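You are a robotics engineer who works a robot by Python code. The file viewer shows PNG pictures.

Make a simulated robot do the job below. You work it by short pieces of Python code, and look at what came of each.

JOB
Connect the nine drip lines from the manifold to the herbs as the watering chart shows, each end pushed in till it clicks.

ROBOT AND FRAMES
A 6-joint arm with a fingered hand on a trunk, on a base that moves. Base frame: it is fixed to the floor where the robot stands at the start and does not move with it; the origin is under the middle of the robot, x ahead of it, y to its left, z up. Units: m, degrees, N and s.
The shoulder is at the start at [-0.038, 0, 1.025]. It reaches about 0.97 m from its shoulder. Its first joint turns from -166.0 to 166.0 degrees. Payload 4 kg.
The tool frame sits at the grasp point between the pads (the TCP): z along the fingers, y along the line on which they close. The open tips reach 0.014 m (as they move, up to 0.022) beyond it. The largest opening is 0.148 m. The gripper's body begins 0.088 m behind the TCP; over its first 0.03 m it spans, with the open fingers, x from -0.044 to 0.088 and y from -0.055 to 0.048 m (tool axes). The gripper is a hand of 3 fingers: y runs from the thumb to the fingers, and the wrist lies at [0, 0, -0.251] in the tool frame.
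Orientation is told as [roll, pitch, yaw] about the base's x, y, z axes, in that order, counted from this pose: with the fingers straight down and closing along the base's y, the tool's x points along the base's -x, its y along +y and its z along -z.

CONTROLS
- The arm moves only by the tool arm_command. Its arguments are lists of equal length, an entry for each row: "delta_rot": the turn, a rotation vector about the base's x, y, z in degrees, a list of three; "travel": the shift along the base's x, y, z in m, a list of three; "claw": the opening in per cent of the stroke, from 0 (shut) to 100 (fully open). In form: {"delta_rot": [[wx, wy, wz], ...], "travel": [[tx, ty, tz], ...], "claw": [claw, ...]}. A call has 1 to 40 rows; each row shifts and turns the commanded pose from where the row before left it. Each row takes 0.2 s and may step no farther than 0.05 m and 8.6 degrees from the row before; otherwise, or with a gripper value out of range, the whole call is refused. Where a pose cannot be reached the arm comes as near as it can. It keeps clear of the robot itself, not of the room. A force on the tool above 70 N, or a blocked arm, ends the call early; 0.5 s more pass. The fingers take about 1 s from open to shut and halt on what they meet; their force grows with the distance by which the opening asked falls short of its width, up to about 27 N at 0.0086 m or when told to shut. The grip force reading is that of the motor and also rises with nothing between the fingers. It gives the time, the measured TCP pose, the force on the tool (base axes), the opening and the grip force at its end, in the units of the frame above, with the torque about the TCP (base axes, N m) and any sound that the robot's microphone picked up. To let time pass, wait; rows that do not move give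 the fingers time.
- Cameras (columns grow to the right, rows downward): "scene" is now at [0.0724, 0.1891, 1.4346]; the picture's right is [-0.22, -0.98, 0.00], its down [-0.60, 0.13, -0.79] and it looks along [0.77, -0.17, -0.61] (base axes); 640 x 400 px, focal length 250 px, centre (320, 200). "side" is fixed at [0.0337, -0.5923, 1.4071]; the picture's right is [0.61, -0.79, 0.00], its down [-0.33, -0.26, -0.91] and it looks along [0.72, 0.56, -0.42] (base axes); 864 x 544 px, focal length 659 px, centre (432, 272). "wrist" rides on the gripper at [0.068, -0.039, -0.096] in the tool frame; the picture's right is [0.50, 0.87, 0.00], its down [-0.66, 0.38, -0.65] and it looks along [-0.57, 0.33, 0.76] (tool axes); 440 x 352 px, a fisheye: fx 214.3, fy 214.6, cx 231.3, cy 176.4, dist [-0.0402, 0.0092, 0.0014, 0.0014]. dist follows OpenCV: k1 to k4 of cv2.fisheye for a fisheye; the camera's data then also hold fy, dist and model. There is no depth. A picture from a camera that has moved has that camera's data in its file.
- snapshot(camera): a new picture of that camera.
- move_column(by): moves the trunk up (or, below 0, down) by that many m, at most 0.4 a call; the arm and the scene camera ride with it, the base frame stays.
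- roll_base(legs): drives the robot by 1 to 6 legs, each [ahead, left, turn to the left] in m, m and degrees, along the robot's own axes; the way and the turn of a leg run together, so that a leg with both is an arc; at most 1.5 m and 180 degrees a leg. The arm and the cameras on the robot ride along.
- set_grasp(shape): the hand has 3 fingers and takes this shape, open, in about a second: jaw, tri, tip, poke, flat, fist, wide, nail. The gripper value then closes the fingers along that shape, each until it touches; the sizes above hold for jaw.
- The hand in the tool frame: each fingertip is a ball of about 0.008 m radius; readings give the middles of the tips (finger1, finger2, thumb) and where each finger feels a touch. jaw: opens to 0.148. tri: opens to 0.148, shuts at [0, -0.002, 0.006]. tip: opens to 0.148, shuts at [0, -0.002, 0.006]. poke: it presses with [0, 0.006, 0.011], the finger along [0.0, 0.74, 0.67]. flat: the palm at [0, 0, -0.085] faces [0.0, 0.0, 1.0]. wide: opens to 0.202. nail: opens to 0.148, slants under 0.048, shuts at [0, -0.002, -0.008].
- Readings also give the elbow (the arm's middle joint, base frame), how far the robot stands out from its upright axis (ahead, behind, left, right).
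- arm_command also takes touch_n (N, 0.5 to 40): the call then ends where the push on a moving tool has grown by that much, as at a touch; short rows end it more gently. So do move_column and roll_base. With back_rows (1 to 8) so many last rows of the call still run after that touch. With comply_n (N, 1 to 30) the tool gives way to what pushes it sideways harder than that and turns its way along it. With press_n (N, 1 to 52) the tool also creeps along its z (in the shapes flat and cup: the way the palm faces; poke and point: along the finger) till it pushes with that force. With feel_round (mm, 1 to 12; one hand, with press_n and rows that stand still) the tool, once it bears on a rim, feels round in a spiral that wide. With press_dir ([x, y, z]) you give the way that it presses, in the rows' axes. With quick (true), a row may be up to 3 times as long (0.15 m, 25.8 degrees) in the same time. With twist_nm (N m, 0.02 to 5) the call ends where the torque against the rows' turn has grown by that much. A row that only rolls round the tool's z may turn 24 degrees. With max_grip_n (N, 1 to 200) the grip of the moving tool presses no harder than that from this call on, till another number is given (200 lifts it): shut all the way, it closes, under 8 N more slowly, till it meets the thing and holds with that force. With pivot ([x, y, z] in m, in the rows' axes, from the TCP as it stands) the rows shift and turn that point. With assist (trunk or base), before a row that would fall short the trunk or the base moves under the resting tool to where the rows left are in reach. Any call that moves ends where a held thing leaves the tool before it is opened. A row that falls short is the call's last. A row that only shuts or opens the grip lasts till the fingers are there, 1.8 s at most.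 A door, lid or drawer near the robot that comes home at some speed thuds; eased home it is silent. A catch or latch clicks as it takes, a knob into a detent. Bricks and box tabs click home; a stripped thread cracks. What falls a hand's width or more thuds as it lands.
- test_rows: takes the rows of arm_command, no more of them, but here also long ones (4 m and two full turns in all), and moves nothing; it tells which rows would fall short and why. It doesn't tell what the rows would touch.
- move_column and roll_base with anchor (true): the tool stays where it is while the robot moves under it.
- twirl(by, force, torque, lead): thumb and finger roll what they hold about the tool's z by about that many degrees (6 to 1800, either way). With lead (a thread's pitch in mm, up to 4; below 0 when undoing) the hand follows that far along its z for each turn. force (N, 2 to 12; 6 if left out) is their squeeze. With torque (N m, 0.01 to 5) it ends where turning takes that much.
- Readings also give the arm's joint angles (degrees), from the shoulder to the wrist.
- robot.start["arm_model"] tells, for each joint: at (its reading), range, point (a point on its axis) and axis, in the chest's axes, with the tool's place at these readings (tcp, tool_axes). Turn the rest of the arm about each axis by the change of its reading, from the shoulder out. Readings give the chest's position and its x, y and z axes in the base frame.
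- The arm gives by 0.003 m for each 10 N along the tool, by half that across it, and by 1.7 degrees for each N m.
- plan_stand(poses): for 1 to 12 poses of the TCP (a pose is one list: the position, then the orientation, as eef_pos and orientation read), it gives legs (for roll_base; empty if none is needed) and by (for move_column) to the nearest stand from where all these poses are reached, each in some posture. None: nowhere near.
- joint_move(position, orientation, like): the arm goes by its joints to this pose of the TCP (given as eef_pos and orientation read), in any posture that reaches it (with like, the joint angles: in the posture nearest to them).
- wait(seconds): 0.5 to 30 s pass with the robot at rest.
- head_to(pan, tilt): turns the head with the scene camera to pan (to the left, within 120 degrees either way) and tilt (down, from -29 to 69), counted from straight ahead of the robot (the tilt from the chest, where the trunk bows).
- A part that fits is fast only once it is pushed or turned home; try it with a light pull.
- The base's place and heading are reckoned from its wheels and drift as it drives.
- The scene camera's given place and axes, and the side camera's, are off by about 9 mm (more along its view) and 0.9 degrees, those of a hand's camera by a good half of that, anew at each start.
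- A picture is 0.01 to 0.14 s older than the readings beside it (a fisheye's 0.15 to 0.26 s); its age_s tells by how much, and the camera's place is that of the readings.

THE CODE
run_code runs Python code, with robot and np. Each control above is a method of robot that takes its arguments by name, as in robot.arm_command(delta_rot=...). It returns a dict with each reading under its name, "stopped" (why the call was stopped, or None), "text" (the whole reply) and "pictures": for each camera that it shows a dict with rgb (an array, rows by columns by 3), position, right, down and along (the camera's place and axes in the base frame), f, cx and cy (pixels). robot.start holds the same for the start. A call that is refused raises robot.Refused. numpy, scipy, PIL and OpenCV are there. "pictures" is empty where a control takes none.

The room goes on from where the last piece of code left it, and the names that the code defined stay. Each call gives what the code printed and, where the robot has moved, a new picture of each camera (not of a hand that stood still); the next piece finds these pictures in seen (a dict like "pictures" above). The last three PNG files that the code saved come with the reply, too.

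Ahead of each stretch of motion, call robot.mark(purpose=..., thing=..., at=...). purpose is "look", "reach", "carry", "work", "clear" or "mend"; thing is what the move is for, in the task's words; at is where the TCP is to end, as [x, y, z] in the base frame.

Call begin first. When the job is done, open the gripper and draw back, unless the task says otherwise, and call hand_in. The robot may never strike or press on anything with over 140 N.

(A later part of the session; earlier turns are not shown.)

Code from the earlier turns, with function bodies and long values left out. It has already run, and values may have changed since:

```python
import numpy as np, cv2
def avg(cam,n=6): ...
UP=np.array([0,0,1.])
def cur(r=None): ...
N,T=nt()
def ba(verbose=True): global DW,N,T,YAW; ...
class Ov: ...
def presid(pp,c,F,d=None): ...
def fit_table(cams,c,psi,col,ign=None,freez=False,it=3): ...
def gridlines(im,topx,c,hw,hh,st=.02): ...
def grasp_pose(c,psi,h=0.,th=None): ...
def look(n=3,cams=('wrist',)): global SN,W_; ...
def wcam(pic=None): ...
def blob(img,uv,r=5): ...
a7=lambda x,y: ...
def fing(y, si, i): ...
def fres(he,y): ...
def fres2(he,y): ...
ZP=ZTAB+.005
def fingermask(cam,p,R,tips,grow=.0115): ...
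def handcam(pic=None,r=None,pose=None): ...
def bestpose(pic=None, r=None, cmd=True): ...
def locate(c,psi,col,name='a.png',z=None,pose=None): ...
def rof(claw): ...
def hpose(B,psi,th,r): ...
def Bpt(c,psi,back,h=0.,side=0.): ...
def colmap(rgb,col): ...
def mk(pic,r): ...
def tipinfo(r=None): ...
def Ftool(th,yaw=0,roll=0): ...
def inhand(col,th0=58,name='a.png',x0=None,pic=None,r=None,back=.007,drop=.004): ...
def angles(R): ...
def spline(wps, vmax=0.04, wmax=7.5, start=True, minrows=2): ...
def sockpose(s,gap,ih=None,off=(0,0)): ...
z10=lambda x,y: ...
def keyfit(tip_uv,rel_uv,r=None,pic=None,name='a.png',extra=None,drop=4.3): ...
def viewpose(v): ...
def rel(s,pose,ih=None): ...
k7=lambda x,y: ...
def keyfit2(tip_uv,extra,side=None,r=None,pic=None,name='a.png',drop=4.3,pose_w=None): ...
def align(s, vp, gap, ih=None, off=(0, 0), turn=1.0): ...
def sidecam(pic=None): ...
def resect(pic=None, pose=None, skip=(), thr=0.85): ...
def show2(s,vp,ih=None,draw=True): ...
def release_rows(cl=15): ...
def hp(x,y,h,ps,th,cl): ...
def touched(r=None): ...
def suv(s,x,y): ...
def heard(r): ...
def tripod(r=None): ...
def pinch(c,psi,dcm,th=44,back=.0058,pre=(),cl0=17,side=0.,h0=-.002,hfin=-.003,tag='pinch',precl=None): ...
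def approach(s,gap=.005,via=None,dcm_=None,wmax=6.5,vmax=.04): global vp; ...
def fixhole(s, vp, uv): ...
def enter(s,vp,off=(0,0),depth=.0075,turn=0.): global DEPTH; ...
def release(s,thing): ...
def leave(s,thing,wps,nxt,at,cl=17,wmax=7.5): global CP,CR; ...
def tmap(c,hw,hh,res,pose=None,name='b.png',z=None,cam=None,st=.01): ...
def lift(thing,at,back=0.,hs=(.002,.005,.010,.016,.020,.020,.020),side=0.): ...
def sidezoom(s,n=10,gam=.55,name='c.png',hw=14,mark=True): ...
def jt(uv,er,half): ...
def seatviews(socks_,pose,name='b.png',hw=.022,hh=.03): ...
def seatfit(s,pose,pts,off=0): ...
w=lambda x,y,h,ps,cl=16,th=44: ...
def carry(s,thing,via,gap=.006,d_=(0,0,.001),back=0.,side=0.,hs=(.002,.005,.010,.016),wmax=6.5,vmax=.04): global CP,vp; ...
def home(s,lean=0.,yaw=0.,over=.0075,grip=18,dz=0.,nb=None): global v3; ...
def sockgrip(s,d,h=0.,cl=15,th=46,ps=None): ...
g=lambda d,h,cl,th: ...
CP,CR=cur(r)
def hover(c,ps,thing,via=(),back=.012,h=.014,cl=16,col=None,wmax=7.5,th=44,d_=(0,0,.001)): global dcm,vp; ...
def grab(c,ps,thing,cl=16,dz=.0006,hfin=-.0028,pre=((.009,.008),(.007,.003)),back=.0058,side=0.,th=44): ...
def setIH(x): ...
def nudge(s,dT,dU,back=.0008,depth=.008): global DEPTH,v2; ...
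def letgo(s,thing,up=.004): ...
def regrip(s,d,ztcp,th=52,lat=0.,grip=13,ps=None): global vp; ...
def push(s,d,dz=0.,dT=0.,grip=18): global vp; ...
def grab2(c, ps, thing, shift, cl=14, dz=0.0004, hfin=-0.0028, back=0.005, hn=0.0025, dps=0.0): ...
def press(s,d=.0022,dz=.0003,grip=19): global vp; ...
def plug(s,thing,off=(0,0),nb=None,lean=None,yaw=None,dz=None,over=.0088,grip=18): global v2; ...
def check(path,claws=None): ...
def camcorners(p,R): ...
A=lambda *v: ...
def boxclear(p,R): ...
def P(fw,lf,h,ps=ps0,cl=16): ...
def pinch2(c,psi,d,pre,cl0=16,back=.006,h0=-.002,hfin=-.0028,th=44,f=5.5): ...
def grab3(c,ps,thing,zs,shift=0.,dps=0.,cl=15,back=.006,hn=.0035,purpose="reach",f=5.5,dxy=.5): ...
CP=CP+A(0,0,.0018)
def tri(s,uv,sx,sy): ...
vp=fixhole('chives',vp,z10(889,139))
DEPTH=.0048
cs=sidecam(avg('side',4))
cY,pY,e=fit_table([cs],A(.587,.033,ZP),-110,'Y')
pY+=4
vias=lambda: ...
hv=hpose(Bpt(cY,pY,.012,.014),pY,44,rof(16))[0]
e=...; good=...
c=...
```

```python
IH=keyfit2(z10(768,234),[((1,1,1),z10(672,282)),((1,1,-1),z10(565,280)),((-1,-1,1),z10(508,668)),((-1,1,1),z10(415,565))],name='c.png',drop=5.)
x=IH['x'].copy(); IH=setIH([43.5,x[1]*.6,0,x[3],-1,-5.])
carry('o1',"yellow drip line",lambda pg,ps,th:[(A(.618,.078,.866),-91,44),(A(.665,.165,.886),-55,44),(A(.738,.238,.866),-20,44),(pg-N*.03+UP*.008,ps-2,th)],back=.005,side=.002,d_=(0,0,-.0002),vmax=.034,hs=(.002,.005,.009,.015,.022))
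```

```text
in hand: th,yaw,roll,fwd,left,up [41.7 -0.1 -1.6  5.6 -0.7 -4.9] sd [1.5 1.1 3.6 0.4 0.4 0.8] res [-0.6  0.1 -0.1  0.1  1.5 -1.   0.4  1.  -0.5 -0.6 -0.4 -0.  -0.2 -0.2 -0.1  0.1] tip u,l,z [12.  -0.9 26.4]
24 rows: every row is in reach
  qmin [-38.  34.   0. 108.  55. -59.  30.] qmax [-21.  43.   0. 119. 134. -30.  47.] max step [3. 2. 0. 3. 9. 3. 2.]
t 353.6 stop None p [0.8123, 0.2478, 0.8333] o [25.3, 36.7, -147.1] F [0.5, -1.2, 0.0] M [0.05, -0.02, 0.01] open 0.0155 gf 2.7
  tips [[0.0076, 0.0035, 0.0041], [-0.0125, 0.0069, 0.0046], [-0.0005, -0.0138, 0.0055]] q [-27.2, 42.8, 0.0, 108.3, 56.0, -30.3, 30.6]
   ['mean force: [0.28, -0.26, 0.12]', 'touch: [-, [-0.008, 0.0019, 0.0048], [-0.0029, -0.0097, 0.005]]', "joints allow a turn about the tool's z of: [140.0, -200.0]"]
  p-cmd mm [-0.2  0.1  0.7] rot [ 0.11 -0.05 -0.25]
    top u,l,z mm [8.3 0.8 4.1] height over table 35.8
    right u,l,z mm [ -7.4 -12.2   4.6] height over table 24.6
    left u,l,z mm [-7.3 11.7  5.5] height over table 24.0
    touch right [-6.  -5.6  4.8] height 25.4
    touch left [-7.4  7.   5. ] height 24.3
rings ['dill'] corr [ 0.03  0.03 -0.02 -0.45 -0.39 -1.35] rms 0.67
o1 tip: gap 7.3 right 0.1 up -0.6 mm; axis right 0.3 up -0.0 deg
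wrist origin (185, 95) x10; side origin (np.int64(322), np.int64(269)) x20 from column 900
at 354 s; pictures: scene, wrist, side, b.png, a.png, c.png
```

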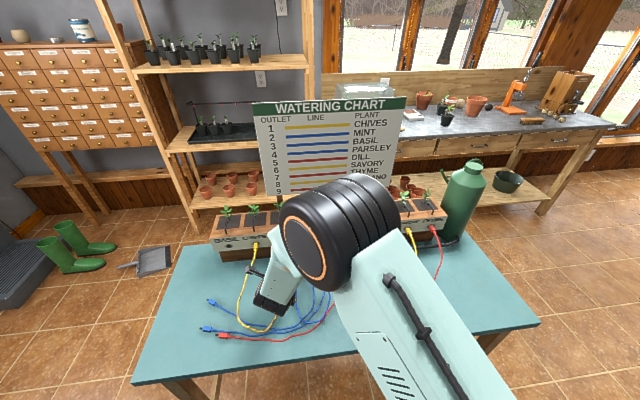

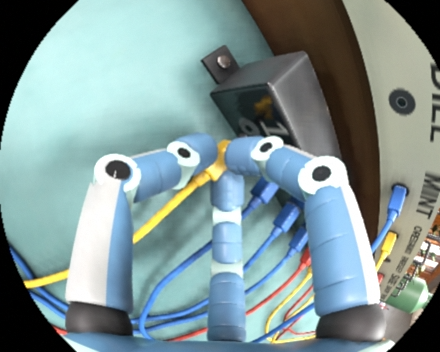

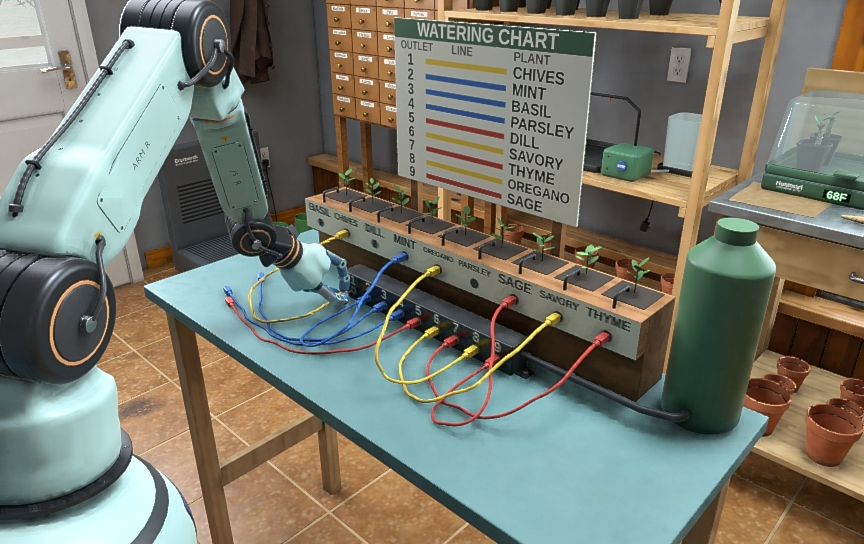

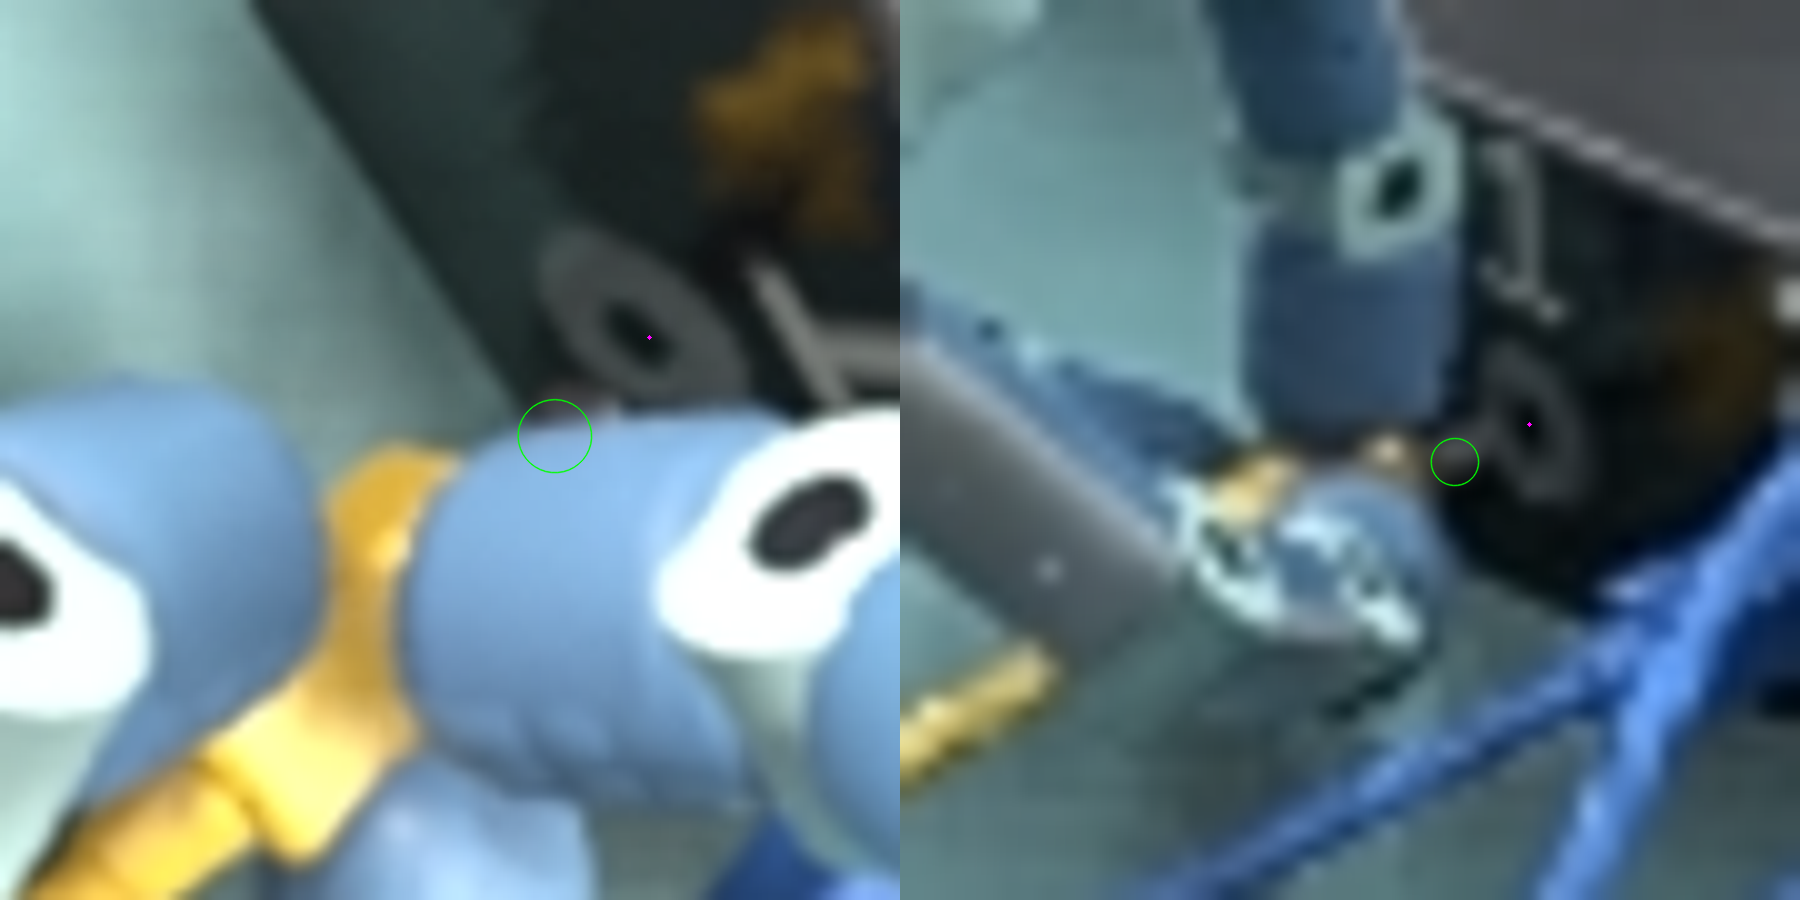

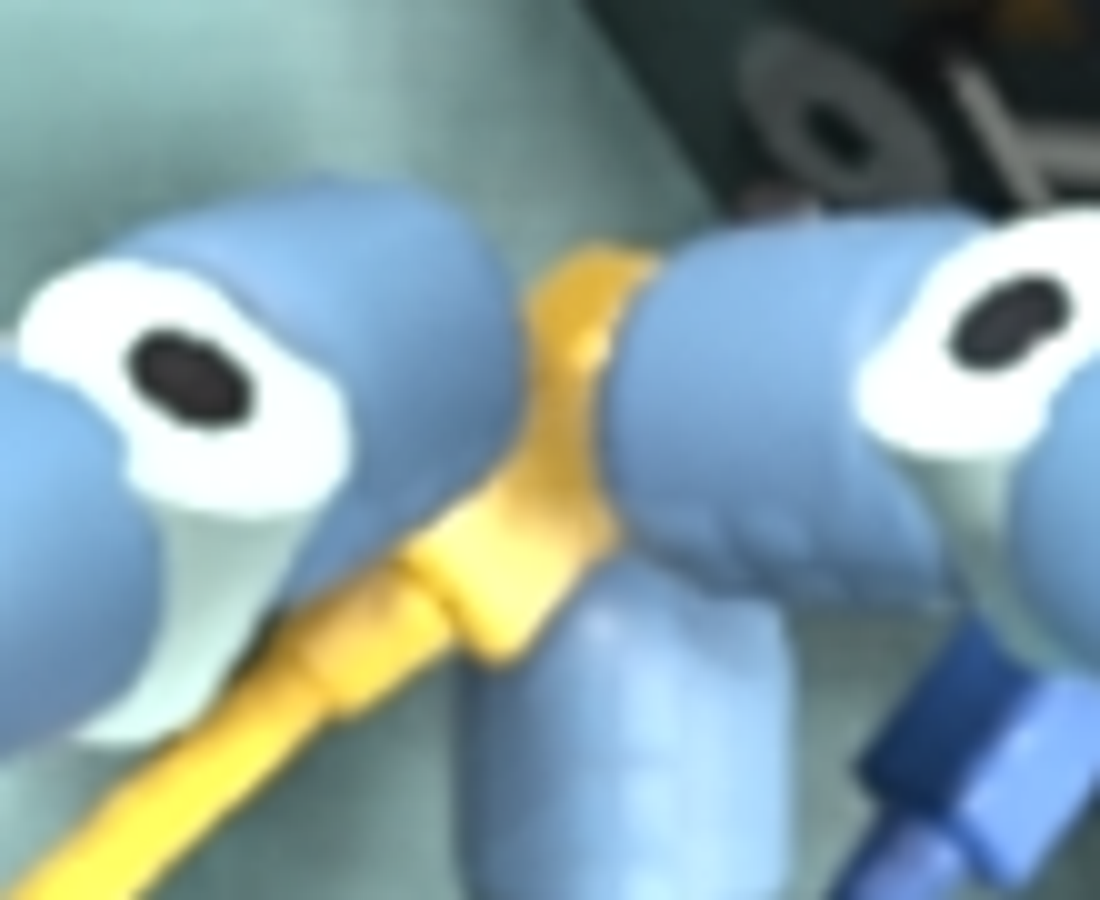

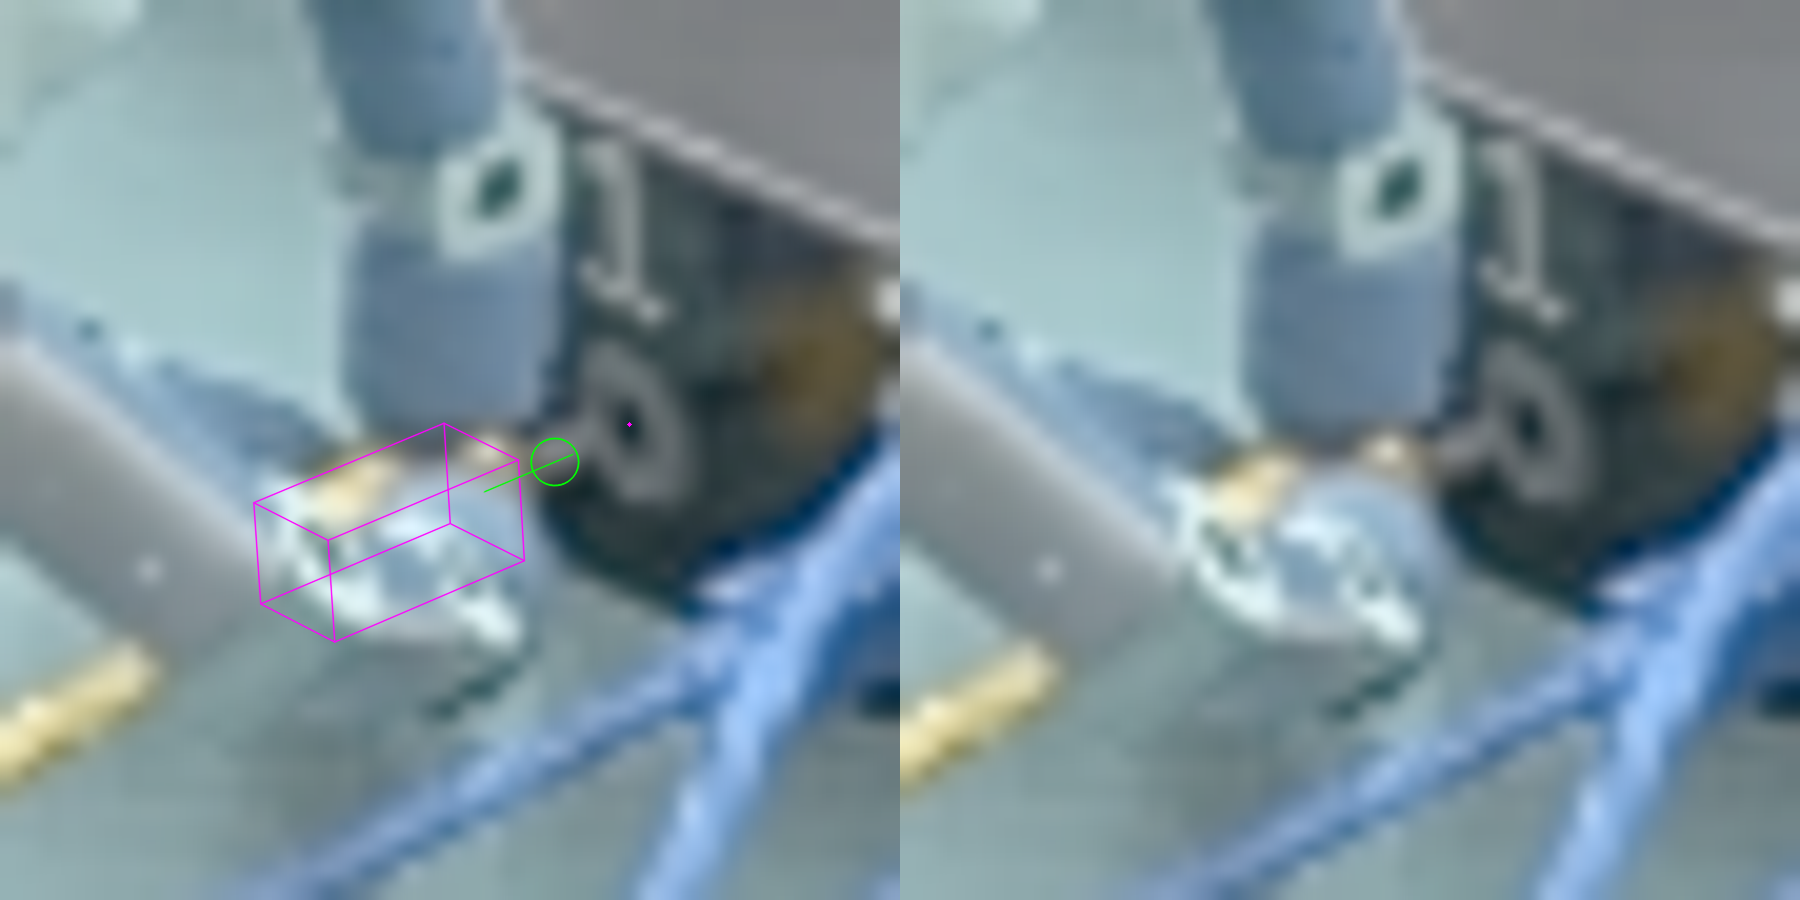

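```python
vp=fixhole('o1',vp,z10(839,137))
ex=[((1,1,-1),z10(588,255)),((-1,-1,1),z10(498,652)),((-1,1,1),z10(410,548))]
for sx,sy in ((1470,445),(1465,450),(1474,442)): tri('o1',z10(784,218),sx,sy)
IH=keyfit2(z10(784,218),ex,name='c.png',drop=4.5); rel('o1',vp)
IH=keyfit2(z10(784,218),ex,side=suv('o1',1469,447),pose_w=vp,name='c.png',drop=4.5); rel('o1',vp)
```

```text
hole shift mm [ 0.38 -0.36  0.46]
miss mm 0.54 ball centre gap 7.4 right 0.5 up 1.0
miss mm 1.23 ball centre gap 7.4 right 0.5 up 1.0
miss mm 0.06 ball centre gap 7.3 right 0.5 up 0.9
in hand: th,yaw,roll,fwd,left,up [36.4  0.6  1.3  6.5 -0.7 -4.8] sd [1.7 1.3 4.6 0.4 0.4 0.8] res [-0.3  0.2  0.7 -0.8  0.6  0.7 -0.4 -0.3 -0.7  0.1  0.2 -0.1  0.  -0.2] tip u,l,z [13.5 -0.5 26.4]
o1 tip: gap 5.6 right -0.0 up 2.0 mm; axis right -0.4 up 7.1 deg
in hand: th,yaw,roll,fwd,left,up [37.   0.2  1.   6.7 -0.8 -5. ] sd [1.6 1.2 4.6 0.3 0.4 0.8] res [-0.6  0.4  0.1 -0.8  0.6 -0.8  0.6  0.5 -0.2 -0.7 -0.6  0.   0.1 -0.  -0.2 -0.3] tip u,l,z [13.3 -0.8 26.9]
o1 tip: gap 5.4 right 0.3 up 1.5 mm; axis right 0.0 up 6.5 deg
at 354 s; pictures: c.png
```

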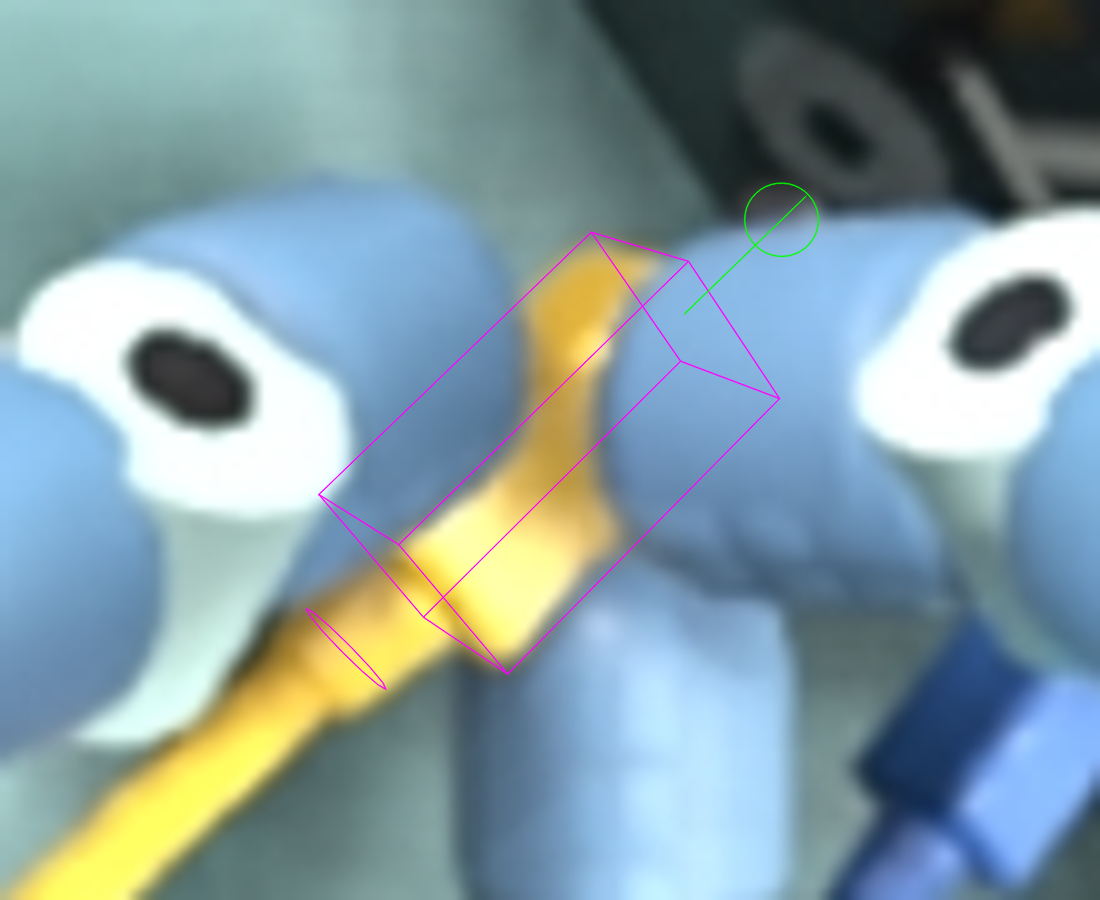

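```python
robot.mark(purpose="work",thing="yellow drip line",at=[float(v) for v in DW['o1']+N*.0112-vp[1]@IH['tip']])
v2=enter('o1',vp,off=(0,.0001),depth=.007,turn=.35); print(DEPTH,angles(CR))
```

```text
t 355.6 stop stopped in row 6: the force on the tool changed by as much as was asked; the commanded pose now lies on the row's line, as far along as the tool got p [0.8224, 0.2472, 0.8322] o [23.4, 34.8, -148.1] F [0.2, -0.4, -0.4] M [0.01, 0.0, -0.02] open 0.0152 gf 4.9
  tips [[0.0077, 0.0037, 0.0025], [-0.0125, 0.0069, 0.0046], [-0.0005, -0.0138, 0.0055]] q [-26.3, 43.1, 0.0, 105.2, 61.9, -26.5, 23.6]
   ['touch: [[0.0041, 0.0028, 0.0114], [-0.0088, 0.0021, 0.0055], [-0.0031, -0.0092, 0.0057]]', "joints allow a turn about the tool's z of: [150.0, -190.0]", "stopped in row 6: the force on the tool changed by as much as was asked; the commanded pose now lies on the row's line, as far along as the tool got"]
  p-cmd mm [-2.9  0.4 -0.1] rot [ 0.18  0.13 -0.16]
    top u,l,z mm [8.5 0.6 2.5] height over table 35.6
    right u,l,z mm [ -7.4 -12.2   4.6] height over table 23.5
    left u,l,z mm [-7.3 11.7  5.5] height over table 23.0
    touch top [ 5.  -0.4 11.4] height 26.6
    touch right [-6.6 -6.2  5.5] height 23.4
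    touch left [-7.3  6.4  5.7] height 22.8
rings ['dill'] corr [ 0.02 -0.01 -0.03 -0.44 -0.46 -0.3 ] rms 0.33
o1 tip: gap -3.8 right -0.7 up -0.6 mm; axis right -0.1 up 4.1 deg
0.003775270611999097 (np.float64(-5.270909672285049), np.float64(41.09563380431826))
at 356 s; pictures: scene, wrist, side, a.png
```

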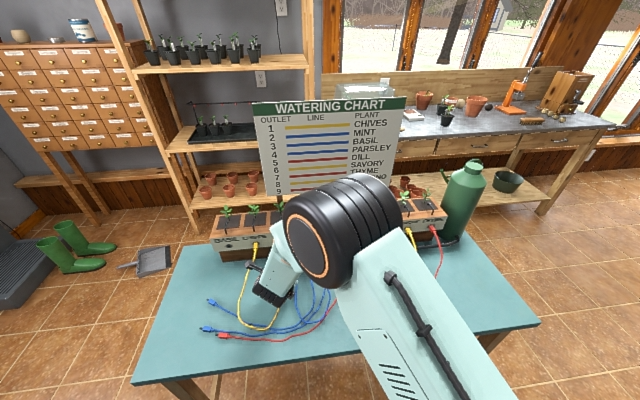

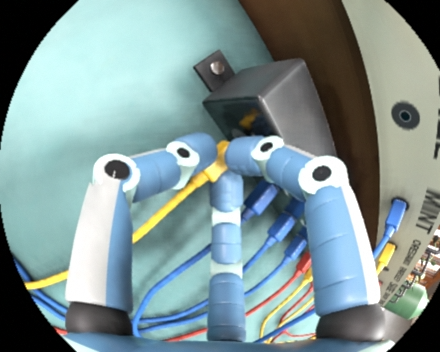

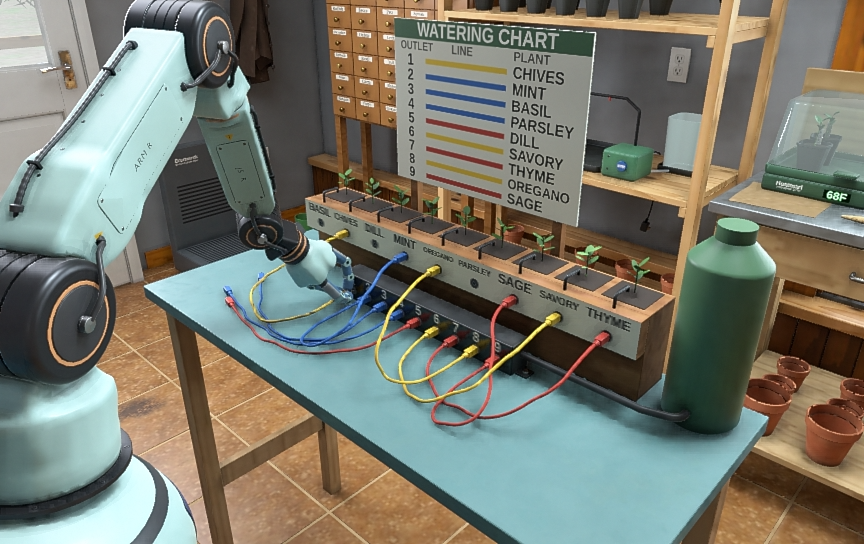

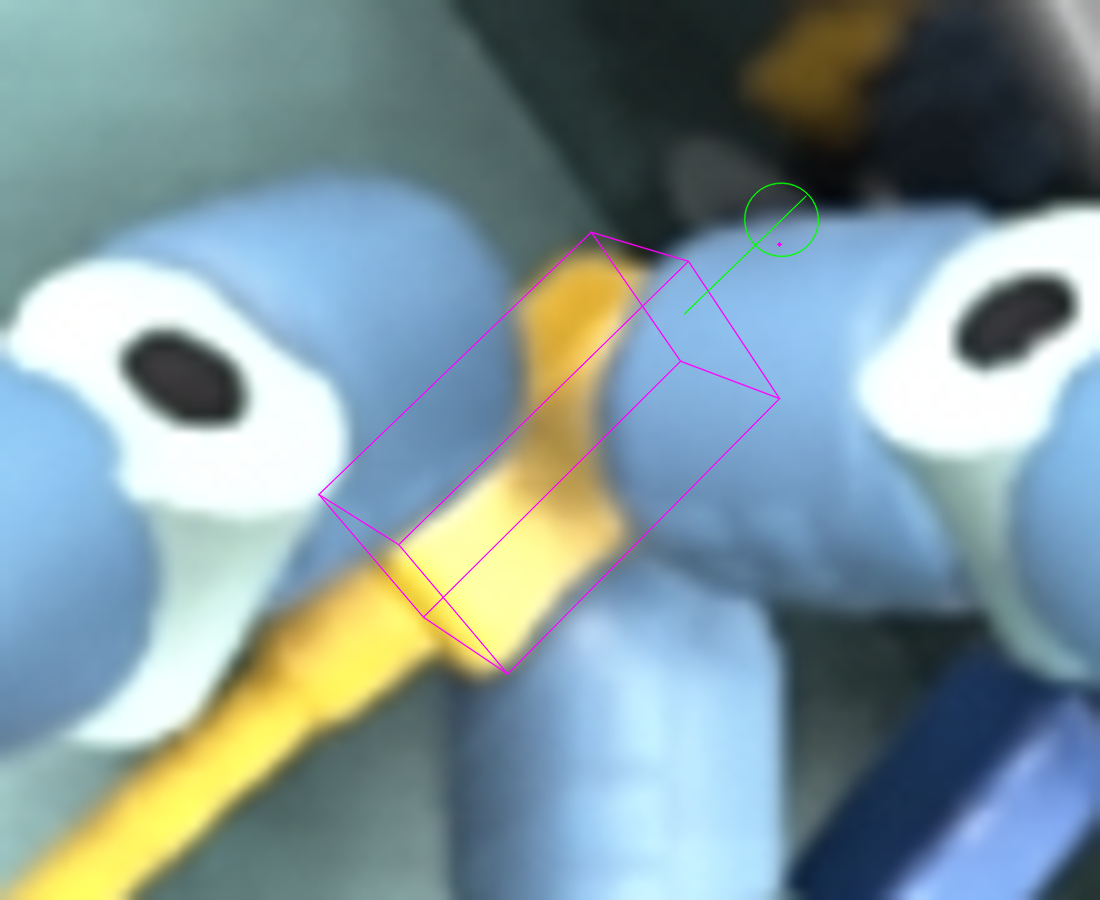

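```python
vp_=vp; vp=v2
IH2=dict(IH); b=-IH['F'][:,0]*.0013; IH2['c']=IH['c']+b; IH2['tip']=IH['tip']+b; IH=IH2; rel('o1',vp); sidezoom('o1',n=12,gam=.5)
look(4,('wrist',)); q=dict(handcam(pose=v2)); q['rgb']=(255*(q['rgb']/255.)**.5).astype(np.uint8)
o=Ov(q,(195,100,275,180),12); o.dot(DW['o1']); a=np.linspace(0,2*np.pi,40); o.poly(DW['o1']+.009*(np.outer(np.cos(a),T)+np.outer(np.sin(a),UP)),closed=True); o.save('a.png')
```

```text
o1 tip: gap -2.5 right -0.7 up -0.7 mm; axis right -0.1 up 4.1 deg
at 356 s; pictures: c.png, a.png
```

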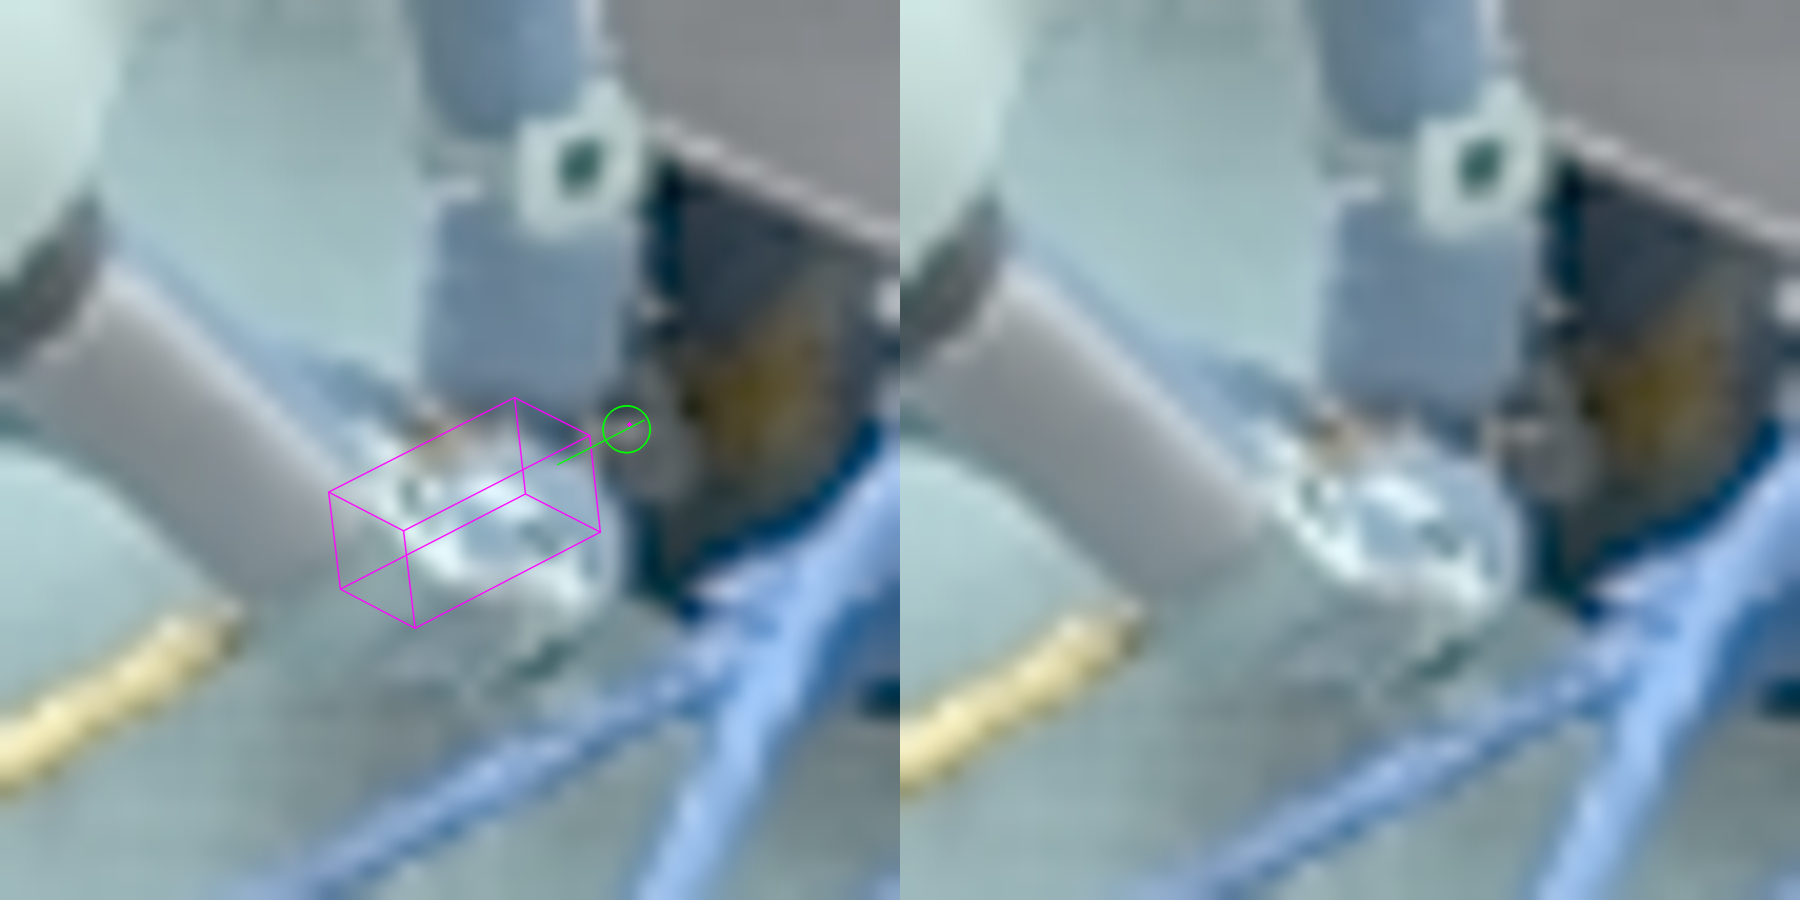

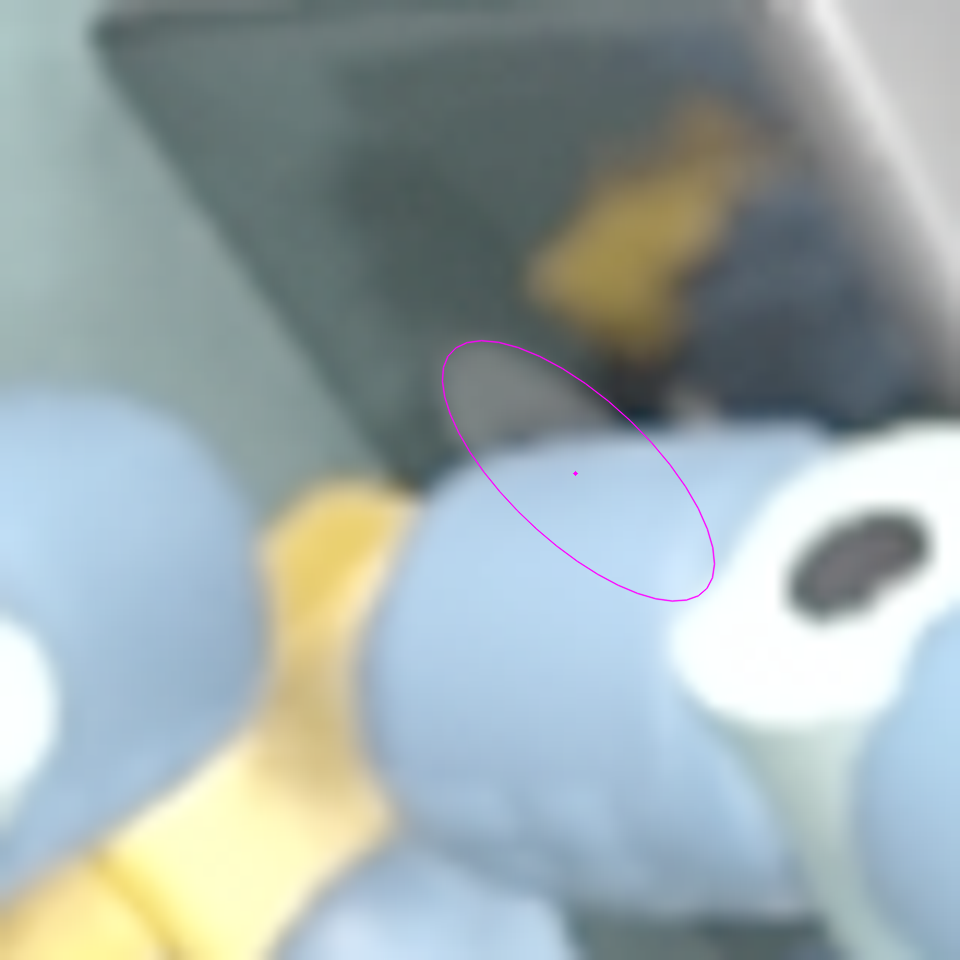

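```python
DEPTH=.003
home('o1',lean=5,yaw=0.,dz=.0036,over=.0086,grip=18)
```

```text
t 357.2 stop None p [0.8302, 0.2465, 0.8357] o [27.2, 38.3, -145.6] F [-18.4, 2.4, 2.6] M [0.01, 0.16, -0.01] open 0.0155 gf 18.5
  tips [[0.0018, -0.0006, -0.0011], [-0.012, 0.005, 0.0033], [0.0004, -0.0135, 0.0042]] q [-26.4, 44.1, 0.0, 105.6, 54.9, -31.0, 30.1]
   ['touch: [[-0.0025, -0.0031, 0.0071], [-0.0086, 0.0013, 0.0048], [-0.0016, -0.0087, 0.0046]]', "joints allow a turn about the tool's z of: [140.0, -200.0]"]
  p-cmd mm [-8.   0.8  1.3] rot [-0.19  0.38  0.23]
    top u,l,z mm [ 1.3  1.4 -1.1] height over table 37.1
    right u,l,z mm [ -7.9 -10.3   3.3] height over table 27.5
    left u,l,z mm [-6.4 11.9  4.2] height over table 27.9
    touch top [-3.7  1.4  7.1] height 27.8
    touch right [-6.8 -5.4  4.8] height 27.2
    touch left [-5.7  6.7  4.6] height 28.1
HEARD False
rings ['dill'] corr [ 0.01 -0.02 -0.02 -0.25 -0.34  0.15] rms 0.21
o1 tip: gap -11.6 right -0.2 up 5.8 mm; axis right -0.3 up 8.7 deg
at 357 s; pictures: scene, wrist, side, b.png
```

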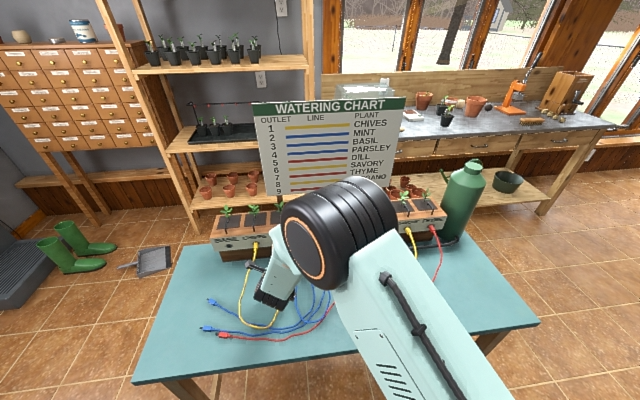

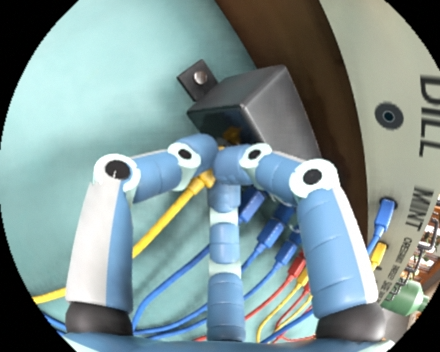

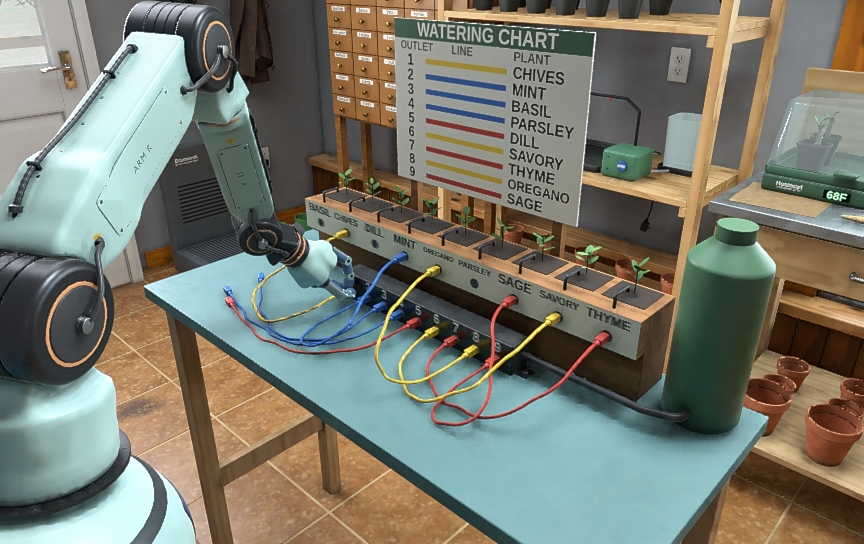

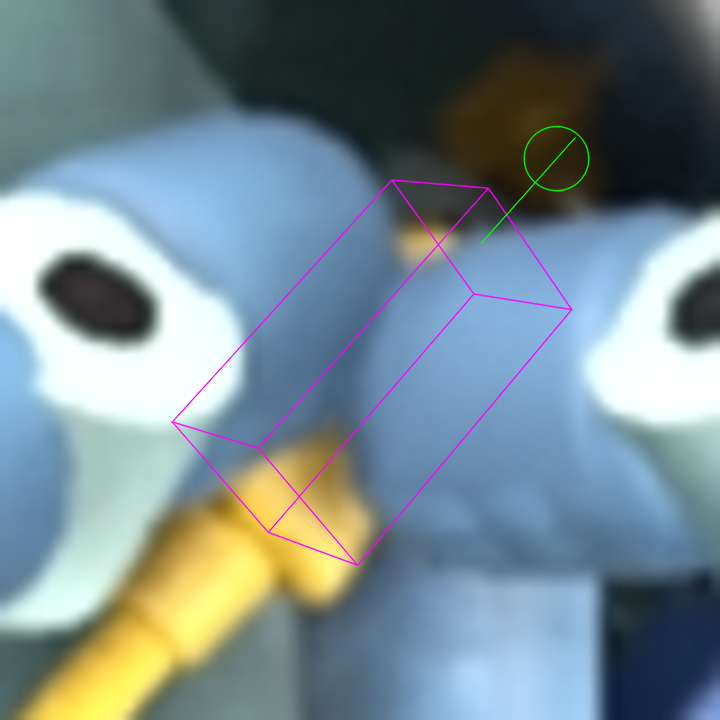

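```python
press('o1',d=.0025,dz=.0001,grip=21)
```

```text
t 357.9 stop None p [0.8318, 0.2461, 0.8364] o [27.3, 38.3, -145.6] F [-18.8, 1.8, 3.4] M [-0.01, 0.08, 0.01] open 0.0153 gf 20.8
  tips [[-0.0012, -0.0007, -0.0026], [-0.012, 0.005, 0.0033], [0.0004, -0.0135, 0.0042]] q [-26.3, 44.2, 0.0, 105.2, 55.0, -30.9, 29.9]
   ['touch: [[-0.0032, -0.0029, 0.0049], [-0.009, 0.0006, 0.0052], [-0.0022, -0.0096, 0.0036]]', "joints allow a turn about the tool's z of: [140.0, -200.0]"]
  p-cmd mm [-8.9  0.6  1.9] rot [-0.25  0.34  0.16]
    top u,l,z mm [-1.4  0.  -2.6] height over table 36.9
    right u,l,z mm [ -7.9 -10.3   3.3] height over table 28.2
    left u,l,z mm [-6.4 11.9  4.2] height over table 28.6
    touch top [-4.2  0.9  4.9] height 29.7
    touch right [-7.5 -5.   5.2] height 27.1
    touch left [-6.7  7.2  3.6] height 28.8
HEARD False
rings ['dill'] corr [ 0.01 -0.   -0.01 -0.25 -0.23 -0.24] rms 0.19
at 358 s; pictures: scene, wrist, side, b.png
```

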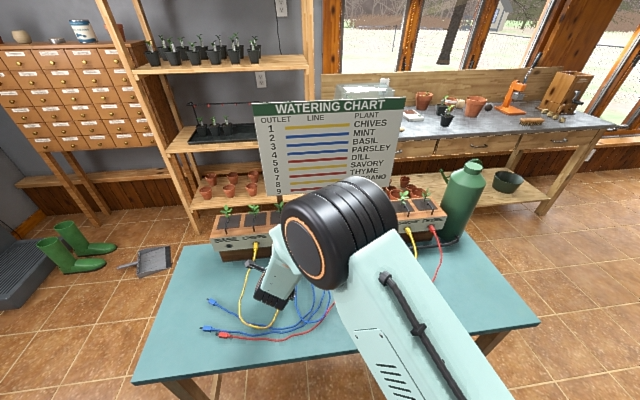

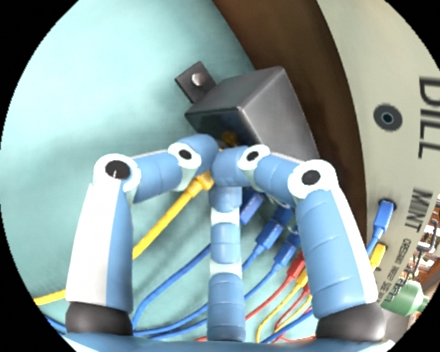

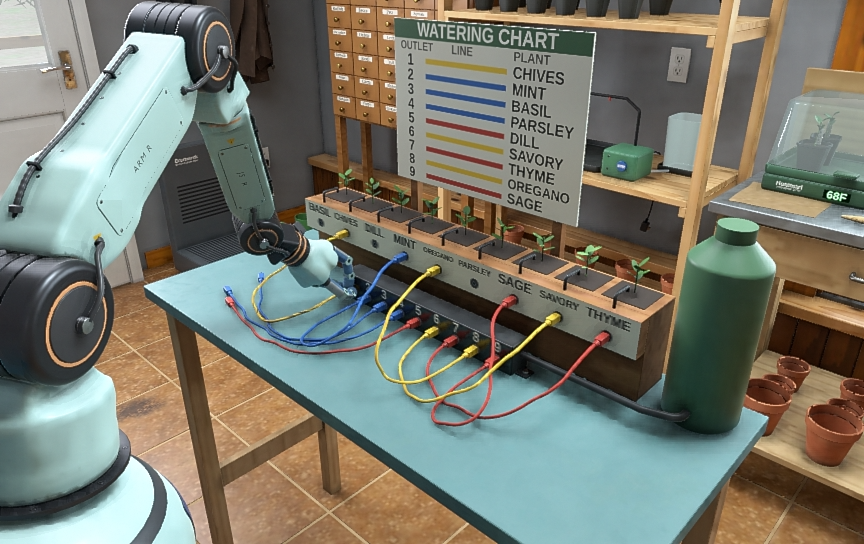

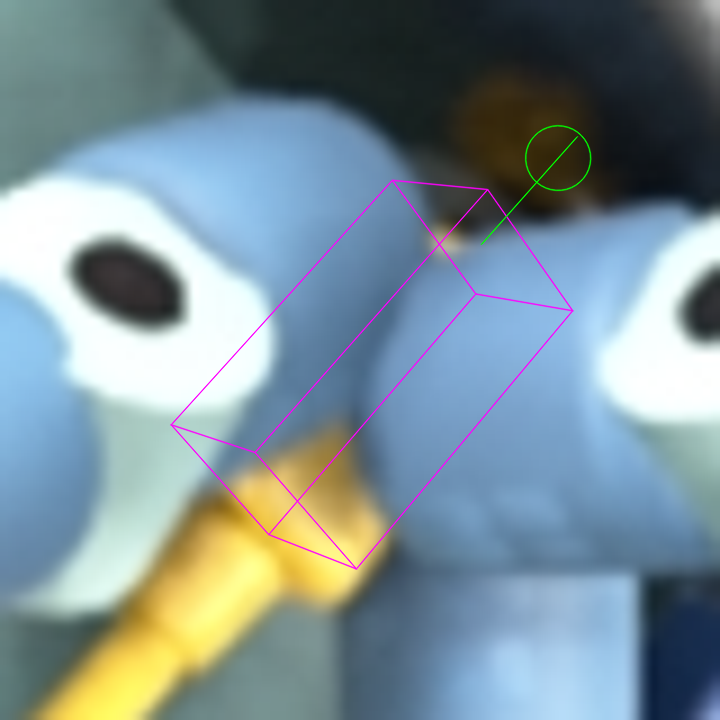

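```python
robot.mark(purpose="mend",thing="yellow drip line",at=[float(v) for v in DW['o1']-N*.023+UP*.0124])
CP,CR=cur()[0]+N*.004,CR if False else CR
```

```text
at 358 s; pictures: none, as the robot has not moved
```

```python
CP=cur()[0]+A(.0089,-.0006,-.0019); print(CP)
regrip('o1',.0215,ztcp=DW['o1'][2]+.0124)
```

```text
[0.8407 0.2455 0.8345]
t 360.0 stop None p [0.8225, 0.2462, 0.8344] o [33.2, 43.0, -141.8] F [-0.4, 0.2, 0.8] M [0.02, 0.02, -0.01] open 0.0122 gf 8.0
  tips [[0.0019, 0.0017, 0.0025], [-0.0098, 0.0075, 0.0049], [0.0004, -0.0137, 0.0049]] q [-27.9, 45.9, 0.0, 109.3, 46.5, -41.2, 40.1]
   ['mean force: [-0.89, 0.18, 0.47]', 'touch: [-, [-0.0084, 0.0031, 0.0053], [-0.0028, -0.0086, 0.0052]]', "joints allow a turn about the tool's z of: [130.0, -210.0]"]
  p-cmd mm [-0.5  0.5  1.2] rot [-0.36 -0.23  0.01]
    top u,l,z mm [ 2.5 -0.5  2.5] height over table 34.5
    right u,l,z mm [ -4.7 -11.4   4.9] height over table 27.4
    left u,l,z mm [-6.5 12.1  4.9] height over table 25.9
    touch right [-5.7 -6.9  5.3] height 26.4
    touch left [-6.7  6.   5.2] height 25.6
False
rings ['dill'] corr [ 0.03  0.02 -0.03 -0.47 -0.53 -1.19] rms 0.63
at 360 s; pictures: scene, wrist, side, b.png
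```

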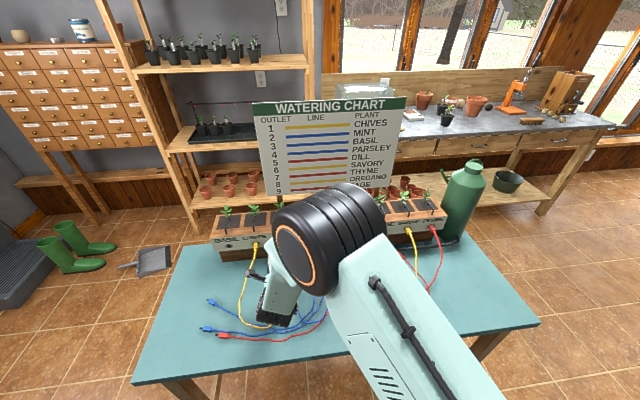

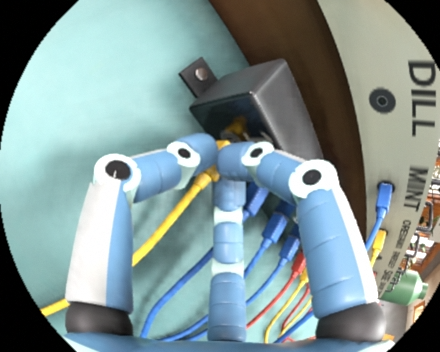

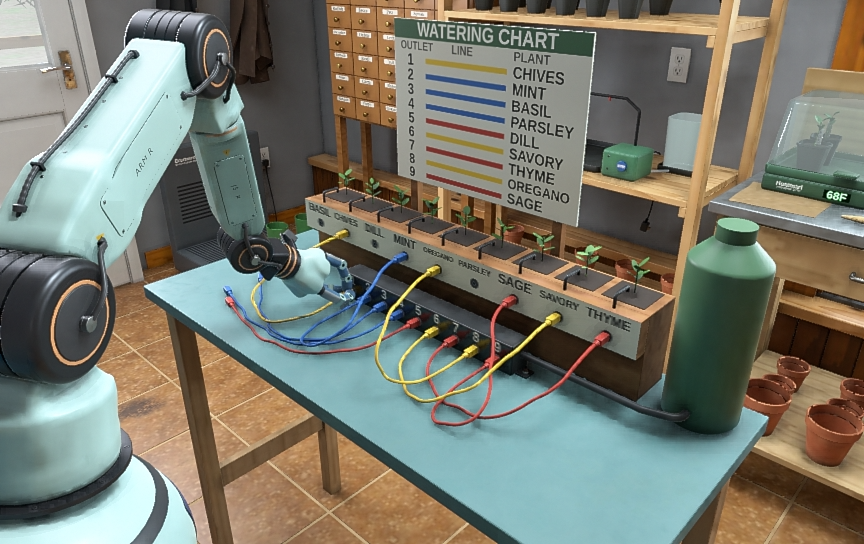

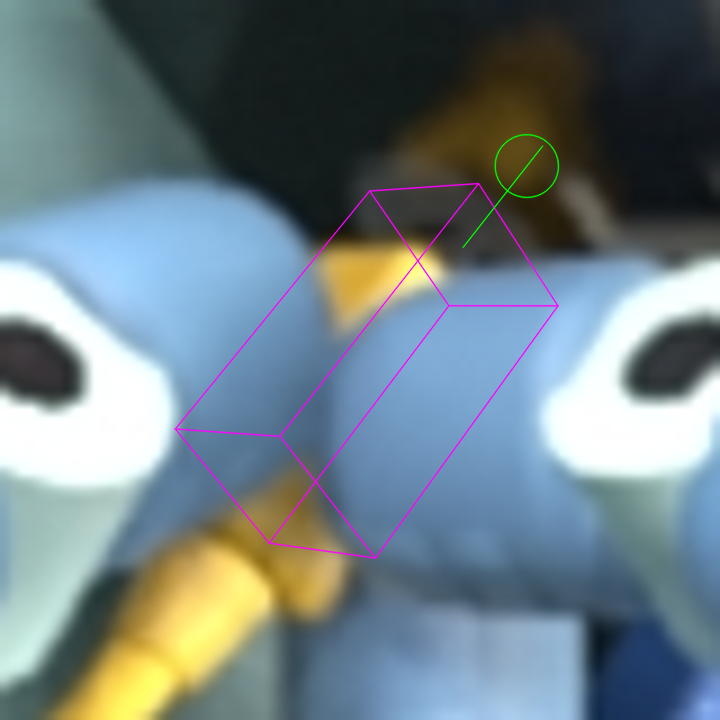

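```python
robot.mark(purpose="work",thing="yellow drip line",at=[float(v) for v in CP+N*.006])
push('o1',.0135,dz=-.0006)
```

```text
t 361.3 stop None p [0.8305, 0.2462, 0.835] o [33.0, 42.7, -141.8] F [-15.0, 3.0, 5.0] M [0.01, 0.04, -0.03] open 0.013 gf 18.0
  tips [[0.001, 0.0004, -0.0005], [-0.0106, 0.0054, 0.0039], [0.0001, -0.0131, 0.0032]] q [-27.3, 46.1, 0.0, 107.8, 46.8, -39.9, 38.9]
   ['touch: [[-0.0024, -0.0019, 0.0079], [-0.0079, 0.0009, 0.0035], [-0.0022, -0.009, 0.0047]]', "joints allow a turn about the tool's z of: [130.0, -210.0]", 'heard: snap']
  p-cmd mm [-5.9  1.8  2.4] rot [-0.43  0.09  0.14]
    top u,l,z mm [ 1.1  0.2 -0.5] height over table 35.8
    right u,l,z mm [ -6.5 -10.    3.9] height over table 27.3
    left u,l,z mm [-6.5 11.4  3.2] height over table 27.6
    touch top [-3.   0.4  7.9] height 27.4
    touch right [-6.4 -4.7  3.5] height 27.5
    touch left [-6.4  6.7  4.7] height 26.7
HEARD snap
rings ['dill'] corr [ 0.03 -0.   -0.03 -0.49 -0.58 -0.46] rms 0.41
at 361 s; pictures: scene, wrist, side, b.png
```

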